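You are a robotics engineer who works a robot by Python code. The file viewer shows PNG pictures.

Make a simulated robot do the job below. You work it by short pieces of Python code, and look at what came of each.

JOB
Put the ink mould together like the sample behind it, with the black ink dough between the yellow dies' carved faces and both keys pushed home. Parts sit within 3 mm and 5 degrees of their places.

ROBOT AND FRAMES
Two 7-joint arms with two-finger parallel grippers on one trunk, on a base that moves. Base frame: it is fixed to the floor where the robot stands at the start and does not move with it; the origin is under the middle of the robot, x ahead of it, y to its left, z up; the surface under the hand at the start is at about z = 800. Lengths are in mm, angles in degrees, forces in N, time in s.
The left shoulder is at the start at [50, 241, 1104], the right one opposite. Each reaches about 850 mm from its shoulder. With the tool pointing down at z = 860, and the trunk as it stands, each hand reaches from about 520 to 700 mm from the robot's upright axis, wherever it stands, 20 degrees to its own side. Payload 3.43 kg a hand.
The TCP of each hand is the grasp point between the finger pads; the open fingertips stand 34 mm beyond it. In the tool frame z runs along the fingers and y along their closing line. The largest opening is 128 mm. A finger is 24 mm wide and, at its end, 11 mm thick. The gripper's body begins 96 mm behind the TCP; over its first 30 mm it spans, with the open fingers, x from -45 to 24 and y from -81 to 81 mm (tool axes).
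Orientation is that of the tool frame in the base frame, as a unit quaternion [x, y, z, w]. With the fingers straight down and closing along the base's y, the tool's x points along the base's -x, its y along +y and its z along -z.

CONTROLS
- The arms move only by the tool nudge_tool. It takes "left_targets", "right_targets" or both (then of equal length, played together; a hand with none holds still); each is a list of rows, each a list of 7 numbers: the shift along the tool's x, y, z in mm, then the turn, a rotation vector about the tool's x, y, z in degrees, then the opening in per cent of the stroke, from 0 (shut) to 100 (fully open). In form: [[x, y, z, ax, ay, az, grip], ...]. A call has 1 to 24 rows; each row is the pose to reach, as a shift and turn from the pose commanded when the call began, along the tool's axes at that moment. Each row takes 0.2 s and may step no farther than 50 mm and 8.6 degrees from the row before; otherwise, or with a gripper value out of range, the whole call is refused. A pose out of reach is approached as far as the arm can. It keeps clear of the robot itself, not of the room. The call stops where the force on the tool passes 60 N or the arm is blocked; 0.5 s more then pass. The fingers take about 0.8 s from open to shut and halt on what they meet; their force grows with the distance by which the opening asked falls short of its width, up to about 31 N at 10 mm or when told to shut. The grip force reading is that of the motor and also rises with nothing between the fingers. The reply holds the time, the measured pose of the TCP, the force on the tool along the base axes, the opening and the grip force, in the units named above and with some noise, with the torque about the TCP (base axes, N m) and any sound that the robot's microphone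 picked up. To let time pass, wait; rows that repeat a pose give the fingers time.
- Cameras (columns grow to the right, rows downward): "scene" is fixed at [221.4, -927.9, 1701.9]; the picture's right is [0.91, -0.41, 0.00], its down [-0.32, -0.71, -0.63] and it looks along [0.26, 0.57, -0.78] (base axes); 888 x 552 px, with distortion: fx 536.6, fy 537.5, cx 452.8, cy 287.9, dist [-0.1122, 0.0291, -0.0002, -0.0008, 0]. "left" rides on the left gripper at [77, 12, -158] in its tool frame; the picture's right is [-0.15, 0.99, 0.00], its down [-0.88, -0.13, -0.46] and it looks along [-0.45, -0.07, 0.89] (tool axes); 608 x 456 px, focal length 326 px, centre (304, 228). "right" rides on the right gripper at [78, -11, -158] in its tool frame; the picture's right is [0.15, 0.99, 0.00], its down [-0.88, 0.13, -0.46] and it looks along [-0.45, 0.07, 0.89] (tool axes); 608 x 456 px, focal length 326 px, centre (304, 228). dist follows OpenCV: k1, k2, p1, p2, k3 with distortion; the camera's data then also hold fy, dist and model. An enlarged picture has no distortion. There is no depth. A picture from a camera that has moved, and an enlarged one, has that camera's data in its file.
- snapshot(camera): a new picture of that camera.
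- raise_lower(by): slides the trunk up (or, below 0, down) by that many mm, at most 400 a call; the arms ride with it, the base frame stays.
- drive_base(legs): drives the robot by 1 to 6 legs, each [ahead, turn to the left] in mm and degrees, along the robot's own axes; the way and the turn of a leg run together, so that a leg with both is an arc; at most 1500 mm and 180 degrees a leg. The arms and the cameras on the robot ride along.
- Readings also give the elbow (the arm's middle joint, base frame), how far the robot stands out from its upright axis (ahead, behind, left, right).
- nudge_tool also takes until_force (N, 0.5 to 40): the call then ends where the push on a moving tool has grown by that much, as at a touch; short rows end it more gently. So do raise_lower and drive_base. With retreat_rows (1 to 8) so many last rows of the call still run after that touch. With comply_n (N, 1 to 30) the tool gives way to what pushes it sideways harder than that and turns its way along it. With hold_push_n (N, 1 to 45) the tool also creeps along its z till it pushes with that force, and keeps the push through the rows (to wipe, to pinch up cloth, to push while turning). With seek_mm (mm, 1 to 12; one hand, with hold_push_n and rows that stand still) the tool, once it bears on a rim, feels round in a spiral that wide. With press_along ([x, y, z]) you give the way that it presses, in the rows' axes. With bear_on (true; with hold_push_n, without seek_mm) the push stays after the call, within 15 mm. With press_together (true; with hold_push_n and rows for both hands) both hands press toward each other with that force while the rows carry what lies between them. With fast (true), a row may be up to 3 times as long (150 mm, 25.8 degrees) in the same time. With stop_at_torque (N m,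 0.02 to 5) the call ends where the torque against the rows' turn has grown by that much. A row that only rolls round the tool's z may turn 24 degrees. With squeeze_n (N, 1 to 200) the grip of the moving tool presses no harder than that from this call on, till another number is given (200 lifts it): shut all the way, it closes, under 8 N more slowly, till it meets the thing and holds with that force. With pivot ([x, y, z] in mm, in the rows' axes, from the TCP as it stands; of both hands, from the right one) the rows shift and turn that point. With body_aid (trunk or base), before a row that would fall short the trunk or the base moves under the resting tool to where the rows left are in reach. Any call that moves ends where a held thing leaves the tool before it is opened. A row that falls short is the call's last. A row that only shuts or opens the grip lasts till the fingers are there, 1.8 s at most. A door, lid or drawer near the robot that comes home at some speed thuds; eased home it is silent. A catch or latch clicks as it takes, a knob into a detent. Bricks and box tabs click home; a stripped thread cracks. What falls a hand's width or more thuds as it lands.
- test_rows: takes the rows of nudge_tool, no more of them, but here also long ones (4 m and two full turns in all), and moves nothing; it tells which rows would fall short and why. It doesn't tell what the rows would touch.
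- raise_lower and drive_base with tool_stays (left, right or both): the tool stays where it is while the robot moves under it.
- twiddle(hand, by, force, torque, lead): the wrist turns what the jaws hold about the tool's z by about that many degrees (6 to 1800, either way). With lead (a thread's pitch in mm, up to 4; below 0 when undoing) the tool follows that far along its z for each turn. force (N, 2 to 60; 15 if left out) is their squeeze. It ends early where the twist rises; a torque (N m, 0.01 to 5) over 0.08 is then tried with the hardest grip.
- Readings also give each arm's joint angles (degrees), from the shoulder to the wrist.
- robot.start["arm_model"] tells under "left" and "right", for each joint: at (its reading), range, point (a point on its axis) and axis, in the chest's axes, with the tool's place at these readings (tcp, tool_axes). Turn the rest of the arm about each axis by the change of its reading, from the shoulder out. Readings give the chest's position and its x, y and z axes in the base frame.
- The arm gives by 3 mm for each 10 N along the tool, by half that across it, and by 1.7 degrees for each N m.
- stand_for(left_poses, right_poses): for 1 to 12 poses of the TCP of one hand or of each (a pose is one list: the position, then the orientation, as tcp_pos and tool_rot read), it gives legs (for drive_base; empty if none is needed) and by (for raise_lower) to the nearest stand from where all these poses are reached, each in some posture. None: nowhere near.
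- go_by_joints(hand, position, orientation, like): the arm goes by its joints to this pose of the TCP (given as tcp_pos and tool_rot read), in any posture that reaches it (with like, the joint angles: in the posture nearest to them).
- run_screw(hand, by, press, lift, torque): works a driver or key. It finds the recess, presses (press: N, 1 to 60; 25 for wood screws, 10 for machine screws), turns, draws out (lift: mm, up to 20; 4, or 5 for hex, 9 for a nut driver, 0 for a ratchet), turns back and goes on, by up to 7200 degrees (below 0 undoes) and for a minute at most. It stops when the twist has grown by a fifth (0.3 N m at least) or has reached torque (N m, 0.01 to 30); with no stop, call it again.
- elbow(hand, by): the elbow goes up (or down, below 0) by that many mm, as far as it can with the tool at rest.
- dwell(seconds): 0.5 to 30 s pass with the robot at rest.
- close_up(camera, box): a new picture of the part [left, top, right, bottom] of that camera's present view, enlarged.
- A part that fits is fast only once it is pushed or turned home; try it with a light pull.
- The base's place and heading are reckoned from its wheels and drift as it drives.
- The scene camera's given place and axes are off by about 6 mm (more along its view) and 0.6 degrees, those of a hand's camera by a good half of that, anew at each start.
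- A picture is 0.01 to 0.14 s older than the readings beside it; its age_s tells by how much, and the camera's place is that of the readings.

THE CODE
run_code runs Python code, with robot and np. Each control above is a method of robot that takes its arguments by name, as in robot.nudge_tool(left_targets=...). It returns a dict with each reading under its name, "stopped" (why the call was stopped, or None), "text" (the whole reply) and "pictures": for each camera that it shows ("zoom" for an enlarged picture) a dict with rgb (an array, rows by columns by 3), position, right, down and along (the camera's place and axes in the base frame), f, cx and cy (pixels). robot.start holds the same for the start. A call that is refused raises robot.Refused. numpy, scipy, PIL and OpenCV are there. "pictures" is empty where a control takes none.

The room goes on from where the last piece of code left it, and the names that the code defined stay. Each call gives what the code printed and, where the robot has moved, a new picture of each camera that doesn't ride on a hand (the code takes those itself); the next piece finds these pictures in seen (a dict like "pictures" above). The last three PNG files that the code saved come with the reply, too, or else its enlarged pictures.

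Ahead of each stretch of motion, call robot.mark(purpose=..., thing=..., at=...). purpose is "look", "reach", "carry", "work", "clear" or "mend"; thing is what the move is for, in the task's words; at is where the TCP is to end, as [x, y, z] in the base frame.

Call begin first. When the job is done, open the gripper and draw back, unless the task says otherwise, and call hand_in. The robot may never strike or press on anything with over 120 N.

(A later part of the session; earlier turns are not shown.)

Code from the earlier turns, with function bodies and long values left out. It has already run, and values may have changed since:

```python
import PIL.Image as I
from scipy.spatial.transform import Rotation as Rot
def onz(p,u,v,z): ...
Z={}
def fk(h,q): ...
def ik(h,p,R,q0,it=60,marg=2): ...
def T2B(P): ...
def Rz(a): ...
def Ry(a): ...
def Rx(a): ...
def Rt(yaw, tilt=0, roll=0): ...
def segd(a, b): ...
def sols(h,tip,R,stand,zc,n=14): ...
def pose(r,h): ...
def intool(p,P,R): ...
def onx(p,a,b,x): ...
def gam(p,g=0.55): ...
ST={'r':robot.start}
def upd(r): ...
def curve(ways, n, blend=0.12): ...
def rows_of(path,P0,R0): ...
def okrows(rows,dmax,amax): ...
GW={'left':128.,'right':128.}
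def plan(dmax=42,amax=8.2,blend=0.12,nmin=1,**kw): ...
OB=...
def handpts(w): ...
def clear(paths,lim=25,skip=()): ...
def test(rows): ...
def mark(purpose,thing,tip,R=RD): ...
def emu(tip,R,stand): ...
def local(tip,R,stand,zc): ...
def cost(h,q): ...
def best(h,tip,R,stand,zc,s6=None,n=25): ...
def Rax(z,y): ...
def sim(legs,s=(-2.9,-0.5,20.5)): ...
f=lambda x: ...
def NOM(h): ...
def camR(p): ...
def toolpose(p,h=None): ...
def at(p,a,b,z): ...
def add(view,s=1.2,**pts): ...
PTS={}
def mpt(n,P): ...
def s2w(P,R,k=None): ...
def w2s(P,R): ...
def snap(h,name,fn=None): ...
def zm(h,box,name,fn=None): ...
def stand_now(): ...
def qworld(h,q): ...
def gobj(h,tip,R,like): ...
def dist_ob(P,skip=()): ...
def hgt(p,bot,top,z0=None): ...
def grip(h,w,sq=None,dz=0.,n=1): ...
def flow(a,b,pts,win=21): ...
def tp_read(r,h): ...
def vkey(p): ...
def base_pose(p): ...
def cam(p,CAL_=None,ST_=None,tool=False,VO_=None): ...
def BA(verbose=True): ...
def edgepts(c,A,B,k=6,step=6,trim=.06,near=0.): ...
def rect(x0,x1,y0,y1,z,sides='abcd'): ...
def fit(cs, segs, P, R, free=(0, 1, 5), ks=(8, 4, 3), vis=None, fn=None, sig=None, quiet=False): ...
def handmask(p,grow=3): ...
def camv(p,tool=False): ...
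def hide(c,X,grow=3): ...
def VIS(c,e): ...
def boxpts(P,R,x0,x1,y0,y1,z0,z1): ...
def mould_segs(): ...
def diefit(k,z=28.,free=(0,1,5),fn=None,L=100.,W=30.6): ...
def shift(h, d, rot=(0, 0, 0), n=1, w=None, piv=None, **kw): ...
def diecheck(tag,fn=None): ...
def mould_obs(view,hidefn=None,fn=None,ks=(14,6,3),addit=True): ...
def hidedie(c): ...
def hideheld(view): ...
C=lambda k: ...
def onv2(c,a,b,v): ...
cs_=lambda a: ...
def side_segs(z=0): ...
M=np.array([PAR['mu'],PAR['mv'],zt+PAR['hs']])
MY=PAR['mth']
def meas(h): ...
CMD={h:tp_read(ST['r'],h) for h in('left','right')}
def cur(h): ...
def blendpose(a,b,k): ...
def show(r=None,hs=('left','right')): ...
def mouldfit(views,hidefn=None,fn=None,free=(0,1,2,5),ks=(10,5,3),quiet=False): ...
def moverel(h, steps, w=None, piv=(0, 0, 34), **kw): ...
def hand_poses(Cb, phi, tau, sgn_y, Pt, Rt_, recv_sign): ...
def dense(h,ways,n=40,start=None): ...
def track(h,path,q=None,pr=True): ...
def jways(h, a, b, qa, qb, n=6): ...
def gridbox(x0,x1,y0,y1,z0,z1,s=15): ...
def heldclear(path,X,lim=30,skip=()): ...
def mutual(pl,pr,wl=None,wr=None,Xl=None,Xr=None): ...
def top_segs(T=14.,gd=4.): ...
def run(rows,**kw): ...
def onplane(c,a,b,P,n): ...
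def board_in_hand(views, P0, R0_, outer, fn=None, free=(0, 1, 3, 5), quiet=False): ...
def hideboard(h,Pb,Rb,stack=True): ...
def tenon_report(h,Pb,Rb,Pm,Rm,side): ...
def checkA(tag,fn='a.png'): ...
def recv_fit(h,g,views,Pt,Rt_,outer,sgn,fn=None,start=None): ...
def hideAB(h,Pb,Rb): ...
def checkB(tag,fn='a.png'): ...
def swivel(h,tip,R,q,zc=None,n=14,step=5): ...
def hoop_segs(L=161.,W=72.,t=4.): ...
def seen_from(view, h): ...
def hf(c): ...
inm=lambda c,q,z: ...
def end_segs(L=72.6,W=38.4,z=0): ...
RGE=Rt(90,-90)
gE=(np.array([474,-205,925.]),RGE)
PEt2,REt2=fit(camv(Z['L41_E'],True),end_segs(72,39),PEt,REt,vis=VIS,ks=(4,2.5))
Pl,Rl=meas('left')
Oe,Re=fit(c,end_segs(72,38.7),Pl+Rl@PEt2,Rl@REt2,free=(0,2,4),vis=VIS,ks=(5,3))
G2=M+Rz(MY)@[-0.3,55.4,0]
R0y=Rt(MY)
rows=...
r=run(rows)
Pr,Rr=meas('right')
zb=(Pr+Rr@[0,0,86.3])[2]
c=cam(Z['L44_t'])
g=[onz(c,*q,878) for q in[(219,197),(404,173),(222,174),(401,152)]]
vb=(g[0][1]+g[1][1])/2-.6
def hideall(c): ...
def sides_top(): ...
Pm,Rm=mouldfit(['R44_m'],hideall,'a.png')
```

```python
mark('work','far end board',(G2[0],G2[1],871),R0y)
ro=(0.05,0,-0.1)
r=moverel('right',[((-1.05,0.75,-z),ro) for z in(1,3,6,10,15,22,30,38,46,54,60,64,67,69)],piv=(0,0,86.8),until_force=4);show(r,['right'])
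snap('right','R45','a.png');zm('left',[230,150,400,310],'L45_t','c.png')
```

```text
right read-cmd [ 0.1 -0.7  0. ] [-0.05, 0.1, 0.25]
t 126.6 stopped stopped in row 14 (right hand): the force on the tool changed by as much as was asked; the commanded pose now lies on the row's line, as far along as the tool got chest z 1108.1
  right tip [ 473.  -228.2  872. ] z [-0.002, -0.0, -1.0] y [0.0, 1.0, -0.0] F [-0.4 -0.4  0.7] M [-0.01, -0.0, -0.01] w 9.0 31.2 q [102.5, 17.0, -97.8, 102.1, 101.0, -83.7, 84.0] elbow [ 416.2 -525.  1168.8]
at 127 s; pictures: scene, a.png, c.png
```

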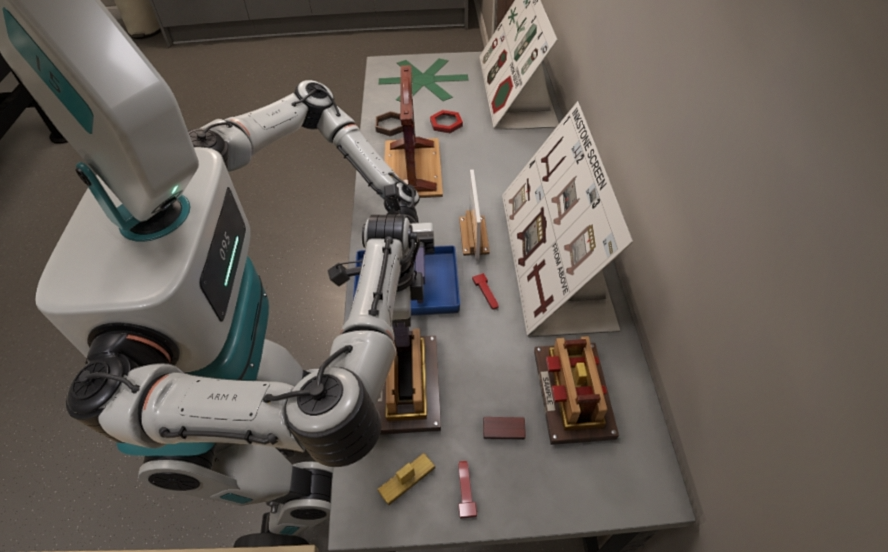

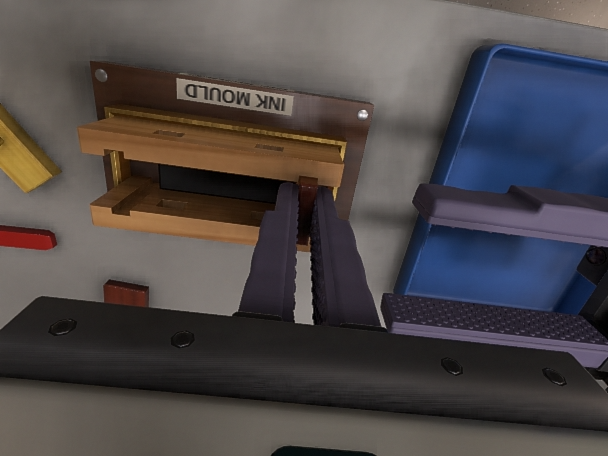

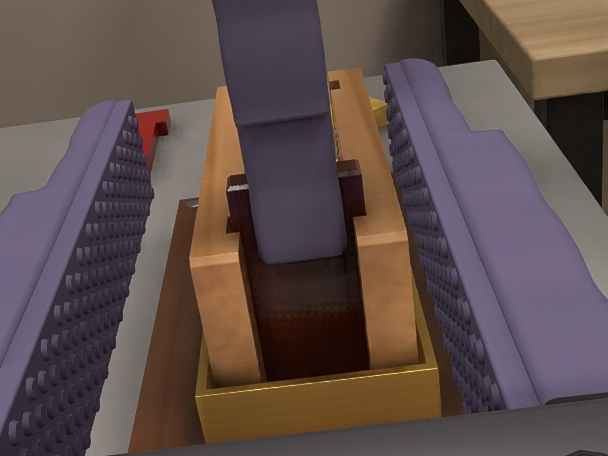

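```python
mark('clear','far end board',(473,-228,915),R0y)
r=grip('right',19)
OB['end2']=(454,494,-234,-222,818,891)
E1=np.array([PTS['E_%d'%i] for i in(1,2,3,4)]);E1c=np.r_[E1.mean(0),0];dd=E1[2]+E1[3]-E1[0]-E1[1];e1y=np.degrees(np.arctan2(dd[1],dd[0]));RE1=Rt(e1y);E1g=E1c-19*cs_(e1y);print(E1c,e1y)
Pr,Rr=cur('right');t0_=Pr+34*Rr[:,2]
rows,paths=plan(right=[(t0_+[0,0,58],R0y,19),((E1g[0]-15,E1g[1]+12,905),RE1,54),((E1g[0],E1g[1],840),RE1,54)],blend=.22,nmin=10)
clear(paths,30);q=track('right',paths['right']);tr=test(rows)
for phi,Cb in[(20,(560,-290,955)),(35,(540,-290,955)),(45,(530,-280,955))]:
    g=(np.array(Cb,float),Rt(phi,90))
    track('right',dense('right',[((E1g[0],E1g[1],880),Rt(e1y,10)),g],start=(np.array([E1g[0],E1g[1],802]),RE1)),q)
    track('left',dense('left',[((490,-190,1000),Rt(105,-40)),(np.array(Cb)+[0,0,90],Rt(phi+90)),(np.array(Cb)+[0,0,35],Rt(phi+90)),((474,-339,935),Rt(180))]))
```

```text
right read-cmd [ 0.1 -0.6  0. ] [-0.04, 0.08, 0.2]
[ 645.7 -385.1    0. ] -5.394307081922154
right 10 rows; near: {('finger', 'sideA'): (9.9, 0), ('finger', 'sideB'): (10.8, 0), ('finger', 'end2'): (3.2, 0)}
   right fails [] end q [  97.   29. -100.   76.   97.  -84.   52.] min [  97.   17. -100.   76.   97.  -90.   52.] max [107.  29. -94. 102. 106. -84.  84.] max step 6.0 elbow [ 406. -585. 1137.] arm near {}
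every row is in reach
   right fails [] end q [  80.   45. -122.  140.  -38.  -83.  108.] min [  80.   29. -122.   77.  -38.  -83.   52.] max [ 104.   49. -101.  143.   95.  -70.  108.] max step 5.0 elbow [ 351. -661. 1058.] arm near {}
   left fails [] end q [ 139.  -22. -131.   72.  -20.   66.   58.] min [  73.  -22. -142.   56.  -24.   24. -121.] max [ 150.   64. -101.  123.    6.   79.   58.] max step 10.0 elbow [ 321. -103. 1310.] arm near {}
   right fails [29, 30, 31, 32, 33] end q [  78.   63. -119.  140.  -51.  -53.  115.] min [  78.   29. -119.   77.  -51.  -81.   52.] max [ 103.   63. -100.  144.   95.  -53.  115.] max step 7.0 elbow [ 278. -721. 1067.] arm near {}
   left fails [] end q [ 139.  -22. -131.   72.  -20.   66.   58.] min [  73.  -22. -143.   62.  -24.   23. -121.] max [ 152.   64. -101.  123.    6.   76.   58.] max step 9.0 elbow [ 321. -103. 1310.] arm near {}
   right fails [] end q [ 55.  70. -91. 137. -60. -29. 120.] min [  55.   29. -102.   77.  -60.  -81.   52.] max [103.  71. -91. 142.  95. -29. 120.] max step 8.0 elbow [ 228. -738. 1037.] arm near {}
   left fails [] end q [ 139.  -22. -131.   72.  -20.   66.   58.] min [  73.  -22. -145.   66.  -24.   24. -121.] max [ 154.   64. -101.  123.    6.   74.   58.] max step 9.0 elbow [ 321. -103. 1310.] arm near {}
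at 127 s; pictures: scene
```

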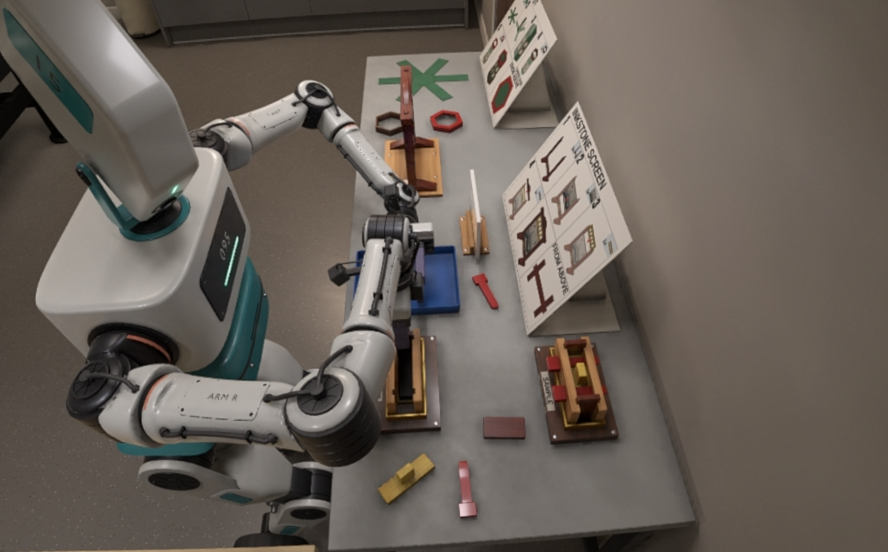

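```python
qp=np.array([93,29,-101,78,94,-79,52.])
def trypath(h,ways,start,q,X=None,w=38):
    pth=[(t,R,w) for t,R,g in dense(h,ways,36,start)];clear({h:pth},30)
    if X is not None: heldclear(pth,X,30)
    return track(h,pth,q)
for name,off,g,qb in[('cam down',-19,(np.array([525,-170,960.]),Rt(42,90)),[70,50,-105,130,-55,-40,115]),('cam up',19,(np.array([545,-265,930.]),Rt(218,-90)),[72,60,-107,133,-52,-45,-65])]:
    p0=E1c+off*cs_(e1y);a=(p0+[-8,0,885],RE1);W0=jways('right',a,g,qp,qb,6);print(name,[w[0].round().tolist() for w in W0])
    trypath('right',W0,(p0+[0,0,802],RE1),qp,gridbox(-36,36,-19,19,0,10)+[off,0,25])
    phi=42 if off<0 else 38;rt=g[0]+[0,0,90];Pl,Rl=cur('left');a=(Pl+34*Rl[:,2],Rl)
    W1=jways('left',a,(rt,Rt(phi+90)),ST['r']['left_joint angles'],[110,15,-90,85,-72,100,15],5);print([w[0].round().tolist() for w in W1])
    trypath('left',W1[1:]+[(rt-[0,0,55],Rt(phi+90)),((474,-339,960),Rt(180)),((474,-339,872),Rt(180))],a,None,w=20)
```

```text
cam down [[619.0, -383.0, 885.0], [655.0, -415.0, 841.0], [686.0, -411.0, 826.0], [697.0, -370.0, 832.0], [676.0, -303.0, 856.0], [617.0, -229.0, 899.0], [525.0, -170.0, 960.0]]
right 36 rows; near: {('finger', 'table'): (10.5, 0), ('finger', 'samplebase'): (28.3, 15), ('cam', 'sideB'): (3.5, 20), ('cam', 'sideA'): (-7.5, 28), ('cam', 'stack'): (8.8, 23), ('cam', 'hoop'): (10.9, 26), ('body', 'sideB'): (15.0, 25), ('wrist', 'sideA'): (26.1, 26), ('body', 'end2'): (11.6, 27), ('cam', 'mould'): (28.8, 26), ('body', 'sideA'): (27.6, 28), ('finger', 'end2'): (26.5, 28)}
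   held near {'table': (9.5, 0), 'sample': (18.3, 15), 'samplebase': (26.8, 14)}
   right fails [] end q [  81.   38. -118.  136.  -39.  -63.  109.] min [  81.   29. -118.   76.  -39.  -85.   52.] max [ 100.   38. -100.  136.   96.  -63.  109.] max step 5.0 elbow [ 376. -630. 1057.] arm near {}
[[475.0, -178.0, 926.0], [444.0, -208.0, 963.0], [428.0, -215.0, 972.0], [441.0, -205.0, 974.0], [480.0, -188.0, 995.0], [525.0, -170.0, 1050.0]]
left 36 rows; near: {('finger', 'sideA'): (4.0, 35), ('finger', 'sideB'): (3.4, 34), ('finger', 'stack'): (29.0, 35)}
   left fails [] end q [ 130.  -22. -131.   75.  -29.   60.   64.] min [  73.  -22. -139.   75.  -29.   46. -120.] max [ 147.   59. -102.  106.    6.   75.   64.] max step 8.0 elbow [ 348. -103. 1279.] arm near {}
cam up [[657.0, -387.0, 885.0], [698.0, -460.0, 838.0], [731.0, -491.0, 824.0], [743.0, -471.0, 830.0], [718.0, -412.0, 850.0], [650.0, -335.0, 883.0], [545.0, -265.0, 930.0]]
right 36 rows; near: {('finger', 'table'): (3.9, 16), ('finger', 'samplebase'): (10.6, 21), ('finger', 'sample'): (12.1, 21), ('body', 'sideB'): (3.8, 28), ('wrist', 'sideB'): (20.1, 25), ('wrist', 'sideA'): (22.3, 27), ('body', 'sideA'): (1.0, 31), ('finger', 'sideB'): (21.0, 31)}
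   held near {'table': (8.8, 0), 'samplebase': (6.6, 21), 'sample': (16.7, 21)}
   right fails [] end q [  99.   43. -146.  134.  -54.  -69.  -48.] min [  93.   23. -146.   63.  -54.  -86.  -48.] max [ 105.   43. -101.  134.   96.  -63.   43.] max step 6.0 elbow [ 359. -657. 1127.] arm near {'sideA': (35, 25)}
[[475.0, -178.0, 926.0], [458.0, -221.0, 949.0], [453.0, -245.0, 951.0], [472.0, -257.0, 953.0], [509.0, -261.0, 972.0], [545.0, -265.0, 1020.0]]
left 36 rows; near: {('finger', 'sideA'): (4.0, 35), ('finger', 'sideB'): (3.3, 34), ('finger', 'stack'): (29.0, 35)}
   left fails [] end q [ 130.  -22. -131.   75.  -29.   60.   64.] min [  73.  -22. -141.   67.  -29.   46. -120.] max [ 143.   59. -102.  105.    6.   75.   64.] max step 8.0 elbow [ 348. -103. 1279.] arm near {}
at 127 s; pictures: none, as the robot has not moved
```

```python
mark('reach','near end board',(E1g[0],E1g[1],802),RE1)
r=run(rows);show(r,['right'])
snap('right','R46','a.png');zm('right',[205,110,415,300],'R46_E')
PE1,RE1o=fit(camv(Z['R46_E']),end_segs(72,38.7),E1c+[0,0,809.3],Rz(e1y),vis=VIS,ks=(7,3,2),fn='b.png')
gE1=(np.array([545,-185,972.]),Rt(42,90));wl=(gE1[0]+[0,0,84]-4*cs_(42),Rt(132))
st,zc=stand_now();q1,ok=ik('left',*local(*wl,st,zc),[112,15,-90,82,-70,100,15]);print(q1,ok)
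q0=np.array(ST['r']['left_joint angles']);pp=[]
for t in np.linspace(0,1,14):
    P,R,pts=qworld('left',q0+(q1-q0)*t);pp.append((P+34*R[:,2],R,54))
clear({'left':pp},60);print([p[0].round().tolist() for p in pp[::2]])
```

```text
right read-cmd [-0.1 -1.6 -1.3] [0.1, 0.13, -0.0]
t 129.7 stopped None chest z 1105.5
  right tip [ 626.7 -384.8  838.7] z [-0.002, 0.002, -1.0] y [0.094, 0.996, 0.001] F [ 0.4  0.7 -0.7] M [-0.01, -0.0, -0.03] w 54.0 0.0 q [96.8, 29.3, -100.5, 76.1, 97.5, -84.4, 51.6] elbow [ 399.6 -586.4 1135. ]
  fit [645.48, -386.74, 809.3] dx [-0.25, -1.66, -0.01] res [(0, 0, 36, -0.0), (0, 1, 19, 0.0), (0, 2, 35, -0.1), (0, 3, 22, 0.0)]
[116.5   9.9 -87.8  71.  -67.  104.4  16.3] True
left 14 rows; near: {('finger', 'sideA'): (44.4, 0), ('finger', 'sideB'): (44.3, 0), ('finger', 'end2'): (44.9, 1), ('body', 'tray'): (46.7, 0), ('wrist', 'tray'): (43.8, 0), ('wrist', 'panel'): (57.2, 3)}
[[477.0, -179.0, 924.0], [459.0, -205.0, 953.0], [447.0, -218.0, 965.0], [448.0, -221.0, 968.0], [465.0, -215.0, 974.0], [495.0, -205.0, 993.0], [528.0, -193.0, 1030.0]]
at 130 s; pictures: scene, a.png, b.png
```

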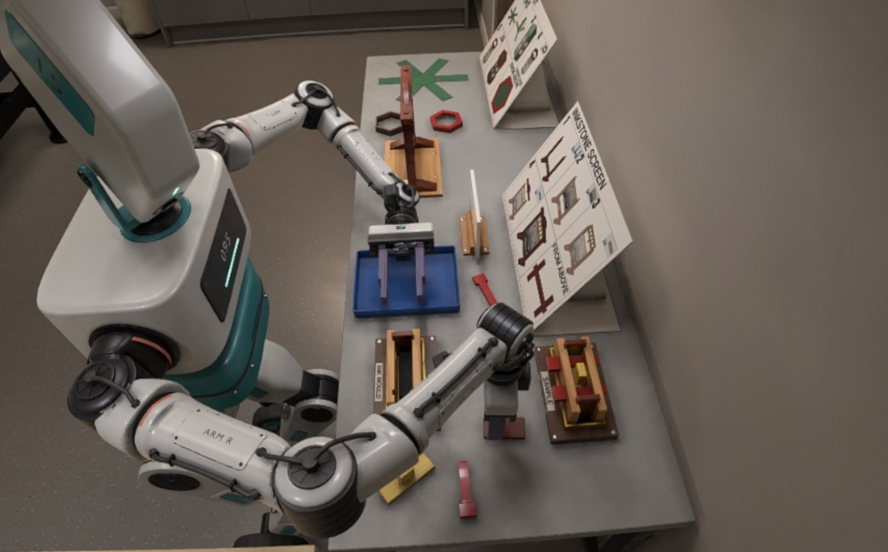

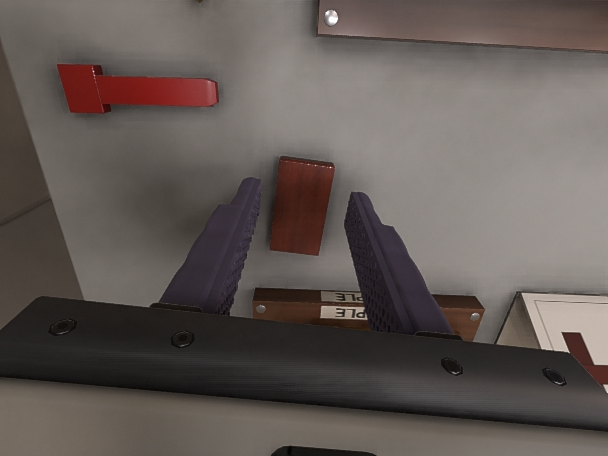

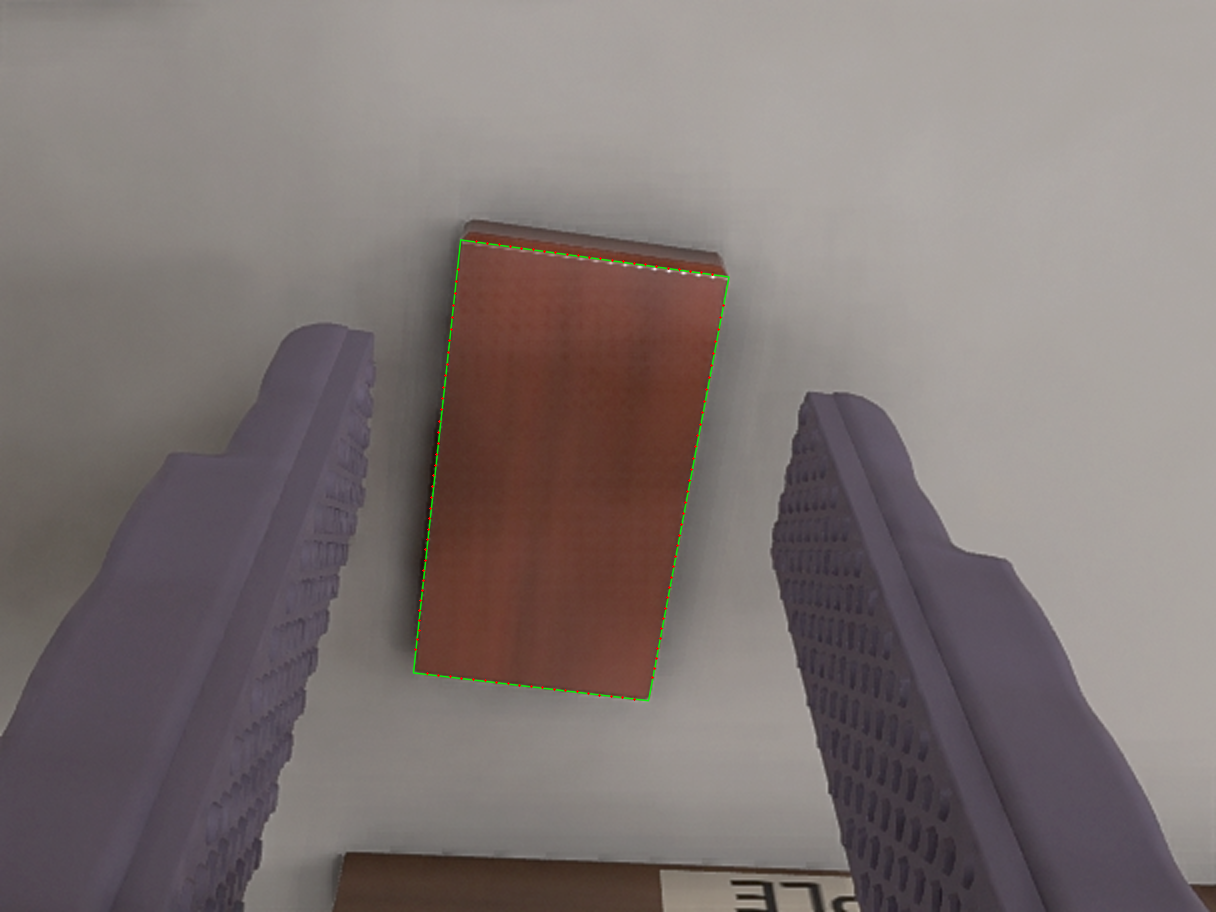

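```python
import inspect
for h in ('left','right'):
    p,R=cur(h); print(h,np.round(p,1),np.round(R,3))
    print(meas(h))
print(GW, PE1, RE1o)
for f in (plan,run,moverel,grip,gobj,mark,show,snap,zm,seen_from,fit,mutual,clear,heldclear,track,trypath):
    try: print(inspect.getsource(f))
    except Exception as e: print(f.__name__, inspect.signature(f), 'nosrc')
```

```text
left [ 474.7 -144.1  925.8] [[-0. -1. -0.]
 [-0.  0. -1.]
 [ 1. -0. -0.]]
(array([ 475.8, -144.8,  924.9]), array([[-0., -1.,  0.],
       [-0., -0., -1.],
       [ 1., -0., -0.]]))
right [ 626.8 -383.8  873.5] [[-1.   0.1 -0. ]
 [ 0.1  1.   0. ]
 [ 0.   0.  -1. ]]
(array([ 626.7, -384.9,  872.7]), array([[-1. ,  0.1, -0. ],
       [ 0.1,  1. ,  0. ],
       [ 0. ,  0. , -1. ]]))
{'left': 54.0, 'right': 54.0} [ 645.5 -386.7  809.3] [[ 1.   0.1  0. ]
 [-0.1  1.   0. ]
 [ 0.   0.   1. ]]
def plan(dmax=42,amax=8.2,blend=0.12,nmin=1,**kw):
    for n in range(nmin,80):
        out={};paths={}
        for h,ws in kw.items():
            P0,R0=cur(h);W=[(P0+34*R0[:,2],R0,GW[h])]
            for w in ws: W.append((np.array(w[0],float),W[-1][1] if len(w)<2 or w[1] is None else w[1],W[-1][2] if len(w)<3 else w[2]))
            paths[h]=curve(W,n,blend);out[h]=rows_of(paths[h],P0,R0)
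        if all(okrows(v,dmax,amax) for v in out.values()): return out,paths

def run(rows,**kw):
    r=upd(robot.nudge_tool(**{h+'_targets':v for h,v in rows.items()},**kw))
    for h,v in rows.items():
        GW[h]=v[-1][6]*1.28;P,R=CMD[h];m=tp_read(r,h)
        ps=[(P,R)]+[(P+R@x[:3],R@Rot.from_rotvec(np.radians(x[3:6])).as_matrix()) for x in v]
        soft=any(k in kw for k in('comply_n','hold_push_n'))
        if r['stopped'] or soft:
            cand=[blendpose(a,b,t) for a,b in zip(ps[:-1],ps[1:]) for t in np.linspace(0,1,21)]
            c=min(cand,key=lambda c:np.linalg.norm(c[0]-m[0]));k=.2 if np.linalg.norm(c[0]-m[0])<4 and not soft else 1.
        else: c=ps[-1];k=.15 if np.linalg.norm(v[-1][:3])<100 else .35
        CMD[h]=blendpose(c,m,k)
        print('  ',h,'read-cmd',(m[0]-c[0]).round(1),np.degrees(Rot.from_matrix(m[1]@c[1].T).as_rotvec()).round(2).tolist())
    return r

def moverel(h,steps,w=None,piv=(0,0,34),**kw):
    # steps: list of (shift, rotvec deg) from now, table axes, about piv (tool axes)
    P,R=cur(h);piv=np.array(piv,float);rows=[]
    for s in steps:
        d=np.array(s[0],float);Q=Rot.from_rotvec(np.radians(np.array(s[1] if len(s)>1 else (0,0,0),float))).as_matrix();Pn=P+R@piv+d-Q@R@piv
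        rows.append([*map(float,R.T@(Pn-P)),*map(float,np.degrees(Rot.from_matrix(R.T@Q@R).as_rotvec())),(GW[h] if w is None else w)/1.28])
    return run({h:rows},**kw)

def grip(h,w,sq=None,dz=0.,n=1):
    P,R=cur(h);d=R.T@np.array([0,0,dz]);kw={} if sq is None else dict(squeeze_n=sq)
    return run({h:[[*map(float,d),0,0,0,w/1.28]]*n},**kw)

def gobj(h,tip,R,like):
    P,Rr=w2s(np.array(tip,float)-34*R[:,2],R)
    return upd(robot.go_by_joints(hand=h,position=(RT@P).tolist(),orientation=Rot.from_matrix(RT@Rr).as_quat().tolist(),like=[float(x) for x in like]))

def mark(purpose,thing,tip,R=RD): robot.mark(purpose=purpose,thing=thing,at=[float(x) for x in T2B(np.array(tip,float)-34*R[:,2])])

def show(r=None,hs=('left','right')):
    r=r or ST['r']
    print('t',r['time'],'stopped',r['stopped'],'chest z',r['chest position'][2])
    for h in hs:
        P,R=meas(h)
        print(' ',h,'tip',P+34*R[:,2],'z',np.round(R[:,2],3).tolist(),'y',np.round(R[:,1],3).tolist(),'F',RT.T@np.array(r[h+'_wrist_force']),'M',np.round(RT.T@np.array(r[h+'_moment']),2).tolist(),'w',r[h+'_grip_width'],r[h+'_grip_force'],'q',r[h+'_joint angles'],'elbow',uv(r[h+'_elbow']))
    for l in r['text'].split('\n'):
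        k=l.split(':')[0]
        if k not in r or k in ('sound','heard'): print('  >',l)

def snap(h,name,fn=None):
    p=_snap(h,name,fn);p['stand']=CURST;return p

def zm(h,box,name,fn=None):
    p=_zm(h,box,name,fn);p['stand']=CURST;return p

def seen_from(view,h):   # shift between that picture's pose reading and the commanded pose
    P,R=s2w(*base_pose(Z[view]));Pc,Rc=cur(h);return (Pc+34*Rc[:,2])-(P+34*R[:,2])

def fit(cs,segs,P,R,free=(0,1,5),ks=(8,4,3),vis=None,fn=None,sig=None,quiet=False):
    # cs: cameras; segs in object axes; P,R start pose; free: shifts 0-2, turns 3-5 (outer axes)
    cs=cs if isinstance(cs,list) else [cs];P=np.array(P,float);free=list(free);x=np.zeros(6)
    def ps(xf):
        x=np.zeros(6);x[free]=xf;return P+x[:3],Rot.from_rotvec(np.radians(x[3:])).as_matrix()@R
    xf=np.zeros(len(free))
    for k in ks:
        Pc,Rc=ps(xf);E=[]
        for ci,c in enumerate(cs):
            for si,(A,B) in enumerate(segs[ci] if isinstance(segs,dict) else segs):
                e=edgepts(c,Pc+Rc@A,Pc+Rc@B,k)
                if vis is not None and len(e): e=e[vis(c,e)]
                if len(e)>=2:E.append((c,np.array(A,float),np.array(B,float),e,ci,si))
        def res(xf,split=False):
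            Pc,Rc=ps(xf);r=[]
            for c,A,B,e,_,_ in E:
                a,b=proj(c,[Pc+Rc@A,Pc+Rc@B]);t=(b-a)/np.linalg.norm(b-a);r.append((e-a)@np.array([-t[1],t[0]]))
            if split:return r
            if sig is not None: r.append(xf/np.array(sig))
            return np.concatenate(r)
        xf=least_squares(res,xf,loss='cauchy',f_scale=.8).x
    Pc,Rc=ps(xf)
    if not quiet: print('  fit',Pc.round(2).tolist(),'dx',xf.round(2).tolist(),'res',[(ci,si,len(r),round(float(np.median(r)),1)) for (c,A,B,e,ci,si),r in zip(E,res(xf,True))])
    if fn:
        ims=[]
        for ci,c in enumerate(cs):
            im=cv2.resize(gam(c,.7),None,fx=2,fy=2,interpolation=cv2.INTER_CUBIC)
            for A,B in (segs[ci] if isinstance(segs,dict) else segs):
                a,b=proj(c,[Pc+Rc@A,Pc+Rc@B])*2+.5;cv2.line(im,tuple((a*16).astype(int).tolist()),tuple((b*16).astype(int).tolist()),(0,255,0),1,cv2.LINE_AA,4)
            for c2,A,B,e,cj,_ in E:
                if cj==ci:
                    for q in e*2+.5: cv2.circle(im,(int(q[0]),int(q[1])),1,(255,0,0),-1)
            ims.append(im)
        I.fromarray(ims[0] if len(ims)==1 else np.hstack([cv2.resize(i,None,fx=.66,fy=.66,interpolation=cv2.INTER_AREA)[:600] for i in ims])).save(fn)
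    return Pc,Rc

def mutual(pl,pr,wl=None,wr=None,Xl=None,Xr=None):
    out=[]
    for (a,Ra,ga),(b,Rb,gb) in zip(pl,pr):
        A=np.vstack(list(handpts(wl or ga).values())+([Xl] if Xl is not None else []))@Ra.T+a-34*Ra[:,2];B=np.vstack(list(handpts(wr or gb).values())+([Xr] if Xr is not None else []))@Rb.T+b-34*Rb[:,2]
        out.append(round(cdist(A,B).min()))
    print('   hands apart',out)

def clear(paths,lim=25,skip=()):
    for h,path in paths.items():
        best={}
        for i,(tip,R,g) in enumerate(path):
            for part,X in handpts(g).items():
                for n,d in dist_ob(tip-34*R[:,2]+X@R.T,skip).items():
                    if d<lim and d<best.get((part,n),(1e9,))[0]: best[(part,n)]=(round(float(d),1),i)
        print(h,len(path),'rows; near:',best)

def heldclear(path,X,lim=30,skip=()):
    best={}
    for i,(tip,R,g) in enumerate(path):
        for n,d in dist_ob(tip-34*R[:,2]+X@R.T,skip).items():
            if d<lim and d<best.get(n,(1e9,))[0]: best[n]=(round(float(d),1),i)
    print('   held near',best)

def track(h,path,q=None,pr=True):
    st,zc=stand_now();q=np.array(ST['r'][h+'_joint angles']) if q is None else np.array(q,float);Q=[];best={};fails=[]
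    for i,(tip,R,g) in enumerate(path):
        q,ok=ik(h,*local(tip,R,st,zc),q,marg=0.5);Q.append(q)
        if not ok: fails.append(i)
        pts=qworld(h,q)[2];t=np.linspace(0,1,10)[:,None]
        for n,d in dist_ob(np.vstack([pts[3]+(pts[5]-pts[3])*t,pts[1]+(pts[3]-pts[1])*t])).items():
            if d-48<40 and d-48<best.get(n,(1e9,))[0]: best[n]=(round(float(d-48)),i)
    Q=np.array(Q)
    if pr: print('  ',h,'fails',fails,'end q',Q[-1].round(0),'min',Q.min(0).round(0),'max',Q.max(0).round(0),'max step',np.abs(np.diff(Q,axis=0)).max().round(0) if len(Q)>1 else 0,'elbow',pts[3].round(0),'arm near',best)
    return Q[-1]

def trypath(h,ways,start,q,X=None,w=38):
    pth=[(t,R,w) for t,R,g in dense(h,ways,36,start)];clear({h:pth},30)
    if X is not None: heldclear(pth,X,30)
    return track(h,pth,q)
at 130 s; pictures: none, as the robot has not moved
```

```python
p=snap('right','R47','r47.png')
p2=snap('left','L47','l47.png')
I.fromarray(seen['scene']['rgb']).save('s47.png') if 'scene' in seen else None
print(gE1, wl, q1)
print(seen_from('R46_E','right'))
print(OB)
```

```text
(array([ 545., -185.,  972.]), array([[-0. , -0.7,  0.7],
       [-0. ,  0.7,  0.7],
       [-1. ,  0. , -0. ]])) (array([ 542. , -187.7, 1056. ]), array([[ 0.7, -0.7,  0. ],
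       [-0.7, -0.7,  0. ],
       [ 0. ,  0. , -1. ]])) [116.5   9.9 -87.8  71.  -67.  104.4  16.3]
[0.1 1.  0.8]
{'table': (345, 945, -580, 1300, 760, 800), 'wall': (947, 1100, -2000, 2000, 0, 2500), 'screen': (481, 510, 230, 475, 800, 1040), 'panel': (629, 642, 9, 185, 800, 931), 'holder': (606, 670, 30, 156, 800, 835), 'tray': (370, 592, -132, 43, 800, 833), 'sample': (752, 832, -412, -248, 798, 892), 'samplebase': (724, 849, -428, -231, 798, 817), 'jig': (420, 571, 237, 475, 800, 810), 'feet': (433, 562, 242, 275, 800, 838), 'mould': (413, 535, -382, -186, 800, 818), 'stack': (458, 490, -334, -233, 818, 843), 'sideA': (443, 458, -359, -208, 818, 879), 'sideB': (490, 505, -359, -208, 818, 879), 'hoop': (438, 510, -364, -203, 818, 836), 'end2': (454, 494, -234, -222, 818, 891)}
at 130 s; pictures: r47.png, l47.png, s47.png
```

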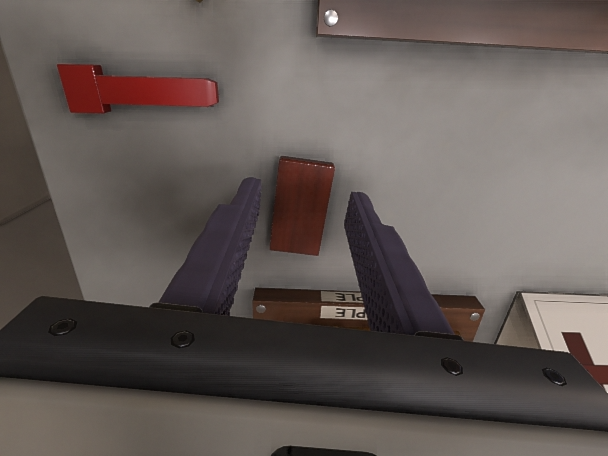

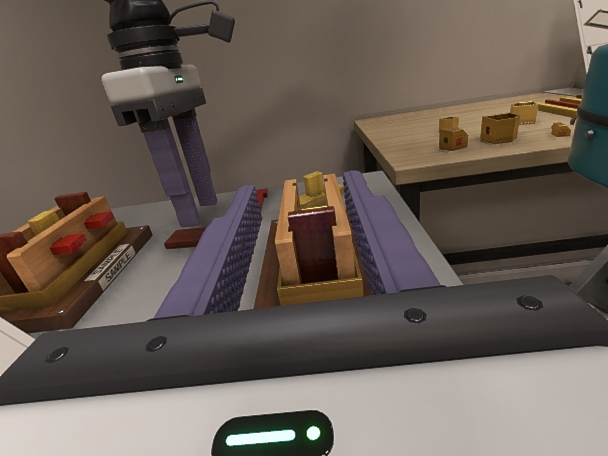

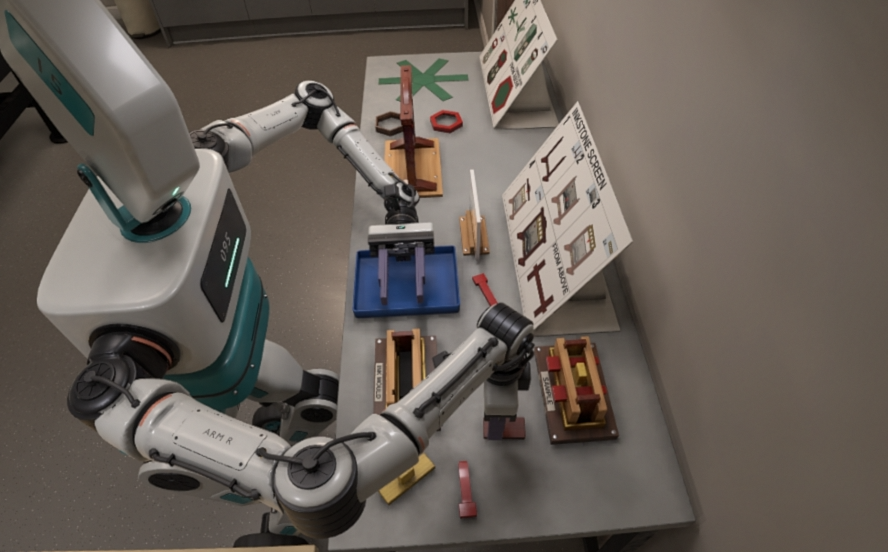

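```python
ax=RE1o[:,0]
tipE=PE1-19*ax; tipE[2]=801.7
tipE=tipE+.6*seen_from('R46_E','right')
yE=np.degrees(np.arctan2(ax[1],ax[0]));print(tipE,yE)
RE=Rt(yE)
rows,paths=plan(right=[(tipE,RE,54)],dmax=16,nmin=4)
clear(paths,15,skip=('table',))
mark('reach','end board',tipE,RE)
r=run(rows);show(r,['right'])
r=grip('right',0,40);show(r,['right'])
p=snap('right','R48','r48.png')
```

```text
[ 626.6 -384.3  802.2] -5.402837071928036
right 4 rows; near: {}
   right read-cmd [-0.2  1.7 -1.5] [0.11, 0.01, 0.01]
t 130.9 stopped None chest z 1105.5
  right tip [ 626.4 -382.6  800.7] z [-0.0, 0.002, -1.0] y [0.094, 0.996, 0.002] F [-0.3  0.4 -1.1] M [-0.01, -0.0, -0.03] w 54.0 0.0 q [93.0, 29.1, -101.3, 75.8, 95.0, -81.1, 51.8] elbow [ 402.8 -584.3 1115.5]
   right read-cmd [-0.2  1.3 -1.4] [0.1, 0.01, 0.01]
t 132.1 stopped None chest z 1105.5
  right tip [ 626.4 -382.7  800.6] z [-0.0, 0.002, -1.0] y [0.094, 0.996, 0.002] F [ 0.2 -0.2  0.4] M [0.0, -0.01, -0.02] w 37.4 31.1 q [93.0, 29.2, -101.3, 75.9, 94.9, -81.0, 51.8] elbow [ 402.8 -584.3 1115.5]
at 132 s; pictures: scene, r48.png
```

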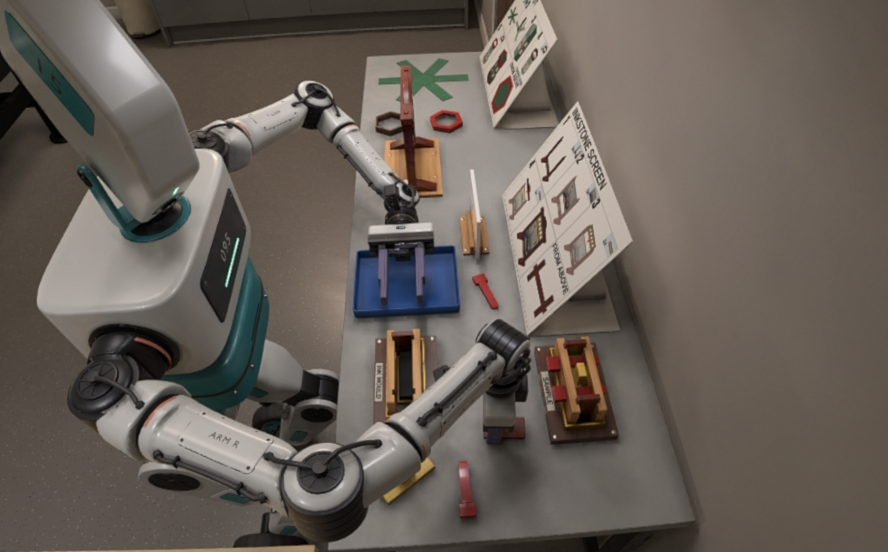

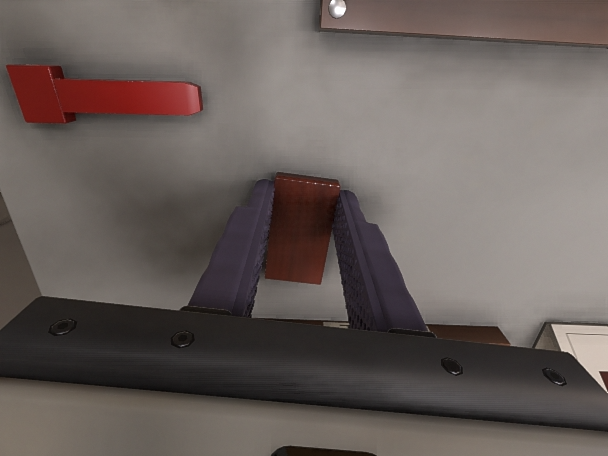

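```python
p=zm('right',[220,150,400,300],'R48_E')
c=camv(p,tool=True)
Rb=np.diag([1.,1,1])
PEt,REt=fit(c,end_segs(72,38.7),[-19,0,25.2],Rb,free=(0,1,2,5),vis=VIS,fn='a.png',sig=[5,2,.8,2])
XE=gridbox(-55,17,-19.3,19.3,25,35)
P0,R0_=cur('right');t0=P0+34*R0_[:,2]
waysR=[(t0+[0,0,45],RE,0),(np.array([618,-365,905]),Rt(2,14),0),(np.array([590,-290,965]),Rt(20,45),0),(np.array([560,-220,978]),Rt(35,74),0),(gE1[0],gE1[1],0)]
rowsR,pathsR=plan(right=waysR)
pth=[(t,R,38) for t,R,g in pathsR['right']]
clear({'right':pth},40);heldclear(pth,XE,30);qR=track('right',pth)
mutual([(wl[0],wl[1],54)]*len(pth),pth,54,38,None,XE)
test(rowsR)
```

```text
fit [-19.26, -0.16, 26.21] dx [-0.26, -0.16, 1.01, -0.16] res [(0, 0, 13, -0.1), (0, 1, 33, 0.0), (0, 2, 27, -0.1), (0, 3, 28, 0.0)]
right 16 rows; near: {('finger', 'table'): (18.9, 0), ('cam', 'sideA'): (14.7, 15), ('cam', 'hoop'): (37.3, 15)}
   held near {'table': (17.9, 0)}
   right fails [] end q [  71.   46. -103.  135.  -35.  -51.  101.] min [  71.   29. -103.   76.  -35.  -84.   52.] max [108.  47. -98. 141.  96. -51. 101.] max step 16.0 elbow [ 341. -661. 1026.] arm near {}
   hands apart [123, 97, 65, 58, 66, 57, 44, 37, 45, 49, 48, 37, 32, 34, 35, 37]
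every row is in reach
at 132 s; pictures: scene, a.png
```

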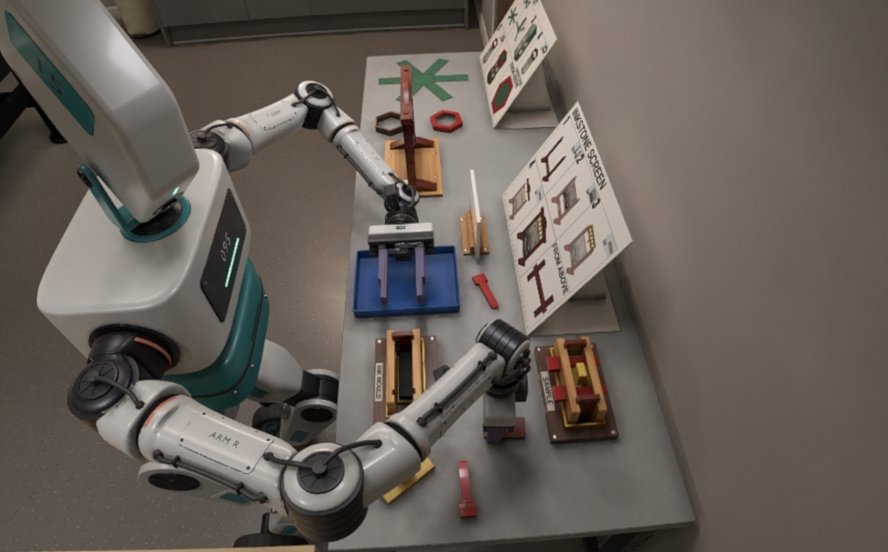

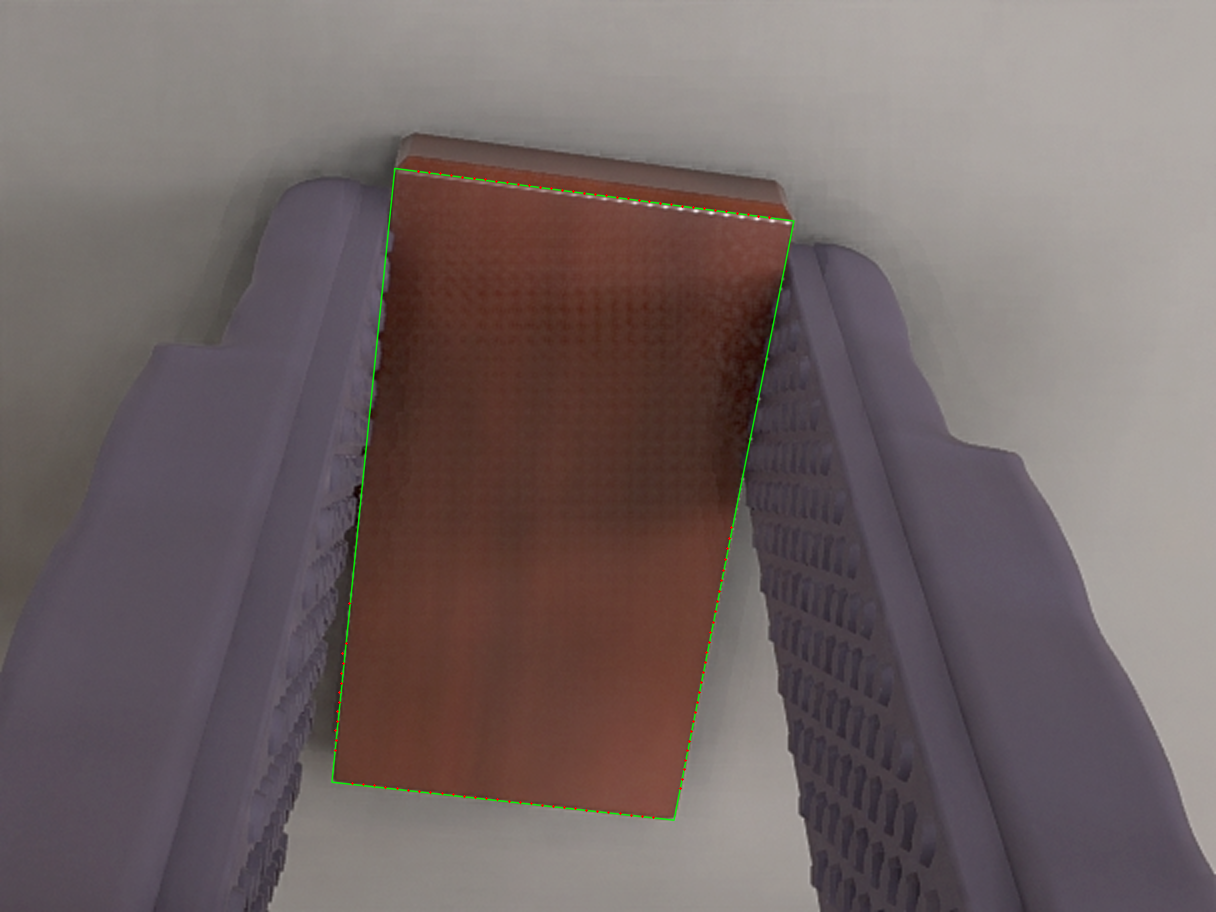

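```python
gE1=(np.array([545.,-185,984]),Rt(42,90))
wl=(gE1[0]+[0,0,82]-3*np.array([np.cos(np.radians(42)),np.sin(np.radians(42)),0]),Rt(132))
st_,zc_=stand_now();qq,ok=ik('left',*local(wl[0],wl[1],st_,zc_),q1);print(wl[0],qq,ok)
mark('reach','end board',*wl)
r=gobj('left',wl[0],wl[1],qq)
CMD['left']=tp_read(ST['r'],'left')
show(r)
p=snap('left','L49','l49.png')
```

```text
[ 542.8 -187.  1066. ] [117.3   9.4 -87.4  69.3 -66.6 105.5  15.6] True
t 135.5 stopped None chest z 1110.6
  left tip [ 543.4 -187.3 1066.5] z [0.001, 0.004, -1.0] y [-0.743, -0.67, -0.003] F [ 0.3  0.  -0.2] M [0.0, -0.01, 0.02] w 54.2 0.0 q [116.1, 9.2, -86.4, 69.5, -67.9, 105.8, 15.9] elbow [ 401.    60.2 1248.2]
  right tip [ 626.3 -382.5  800.5] z [-0.0, 0.002, -1.0] y [0.094, 0.996, 0.002] F [ 1.3 -0.3  0.7] M [0.01, -0.03, 0.03] w 37.4 30.8 q [92.5, 29.1, -101.5, 75.8, 94.7, -80.5, 51.8] elbow [ 400.7 -586.7 1117.7]
at 135 s; pictures: scene, l49.png
```

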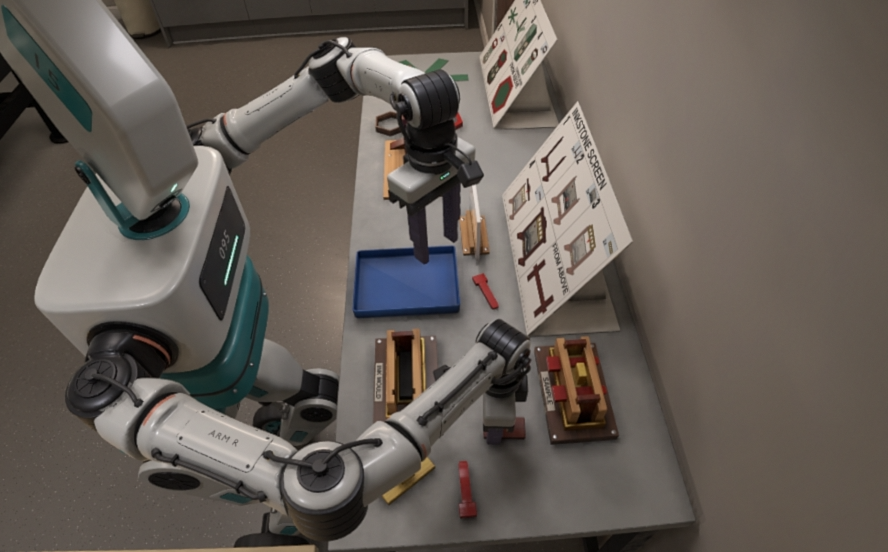

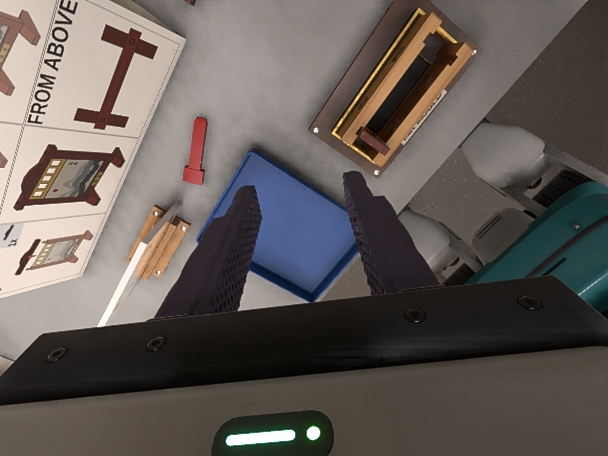

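```python
zm('left',[130,100,260,197.5],'L49_K')
P0,R0_=cur('right');t0=P0+34*R0_[:,2]
waysR=[(t0+[0,0,45],RE,0),(np.array([618,-365,905]),Rt(2,14),0),(np.array([592,-295,966]),Rt(20,45),0),(np.array([563,-222,984]),Rt(35,76),0),(gE1[0],gE1[1],0)]
rowsR,pathsR=plan(right=waysR,dmax=38)
pth=[(t,R,38) for t,R,g in pathsR['right']]
clear({'right':pth},40);heldclear(pth,XE,30);qR=track('right',pth)
mutual([(wl[0],wl[1],54)]*len(pth),pth,54,38,None,XE)
mark('carry','end board',*gE1)
r=run(rowsR);show(r)
snap('left','L50','l50.png');snap('right','R50','r50.png');
```

```text
right 16 rows; near: {('finger', 'table'): (18.9, 0), ('cam', 'sideA'): (15.5, 15)}
   held near {'table': (17.9, 0)}
   right fails [] end q [  72.   46. -102.  136.  -34.  -52.  100.] min [  72.   29. -103.   76.  -34.  -84.   52.] max [107.  48. -98. 140.  96. -52. 100.] max step 16.0 elbow [ 343. -662. 1035.] arm near {}
   hands apart [125, 105, 74, 64, 70, 59, 49, 44, 50, 57, 56, 45, 35, 35, 34, 35]
   right read-cmd [-0.6 -1.9 -1.1] [-0.07, -0.04, 0.22]
t 139.2 stopped None chest z 1108.6
  left tip [ 543.2 -187.3 1066.4] z [-0.001, 0.002, -1.0] y [-0.743, -0.669, -0.001] F [ 0.3 -0.2  0.4] M [0.03, -0.01, 0.02] w 54.2 0.0 q [116.3, 9.2, -86.4, 69.2, -67.8, 106.0, 15.7] elbow [ 398.8   60.2 1245.6]
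  right tip [ 544.3 -186.8  982.9] z [0.741, 0.672, -0.0] y [-0.672, 0.741, -0.001] F [-0.5 -0.4 -0.6] M [-0.02, 0.0, -0.01] w 37.4 30.5 q [70.7, 46.9, -101.1, 136.0, -33.6, -50.7, 99.6] elbow [ 333.2 -666.3 1030.6]
at 139 s; pictures: scene, l50.png, r50.png
```

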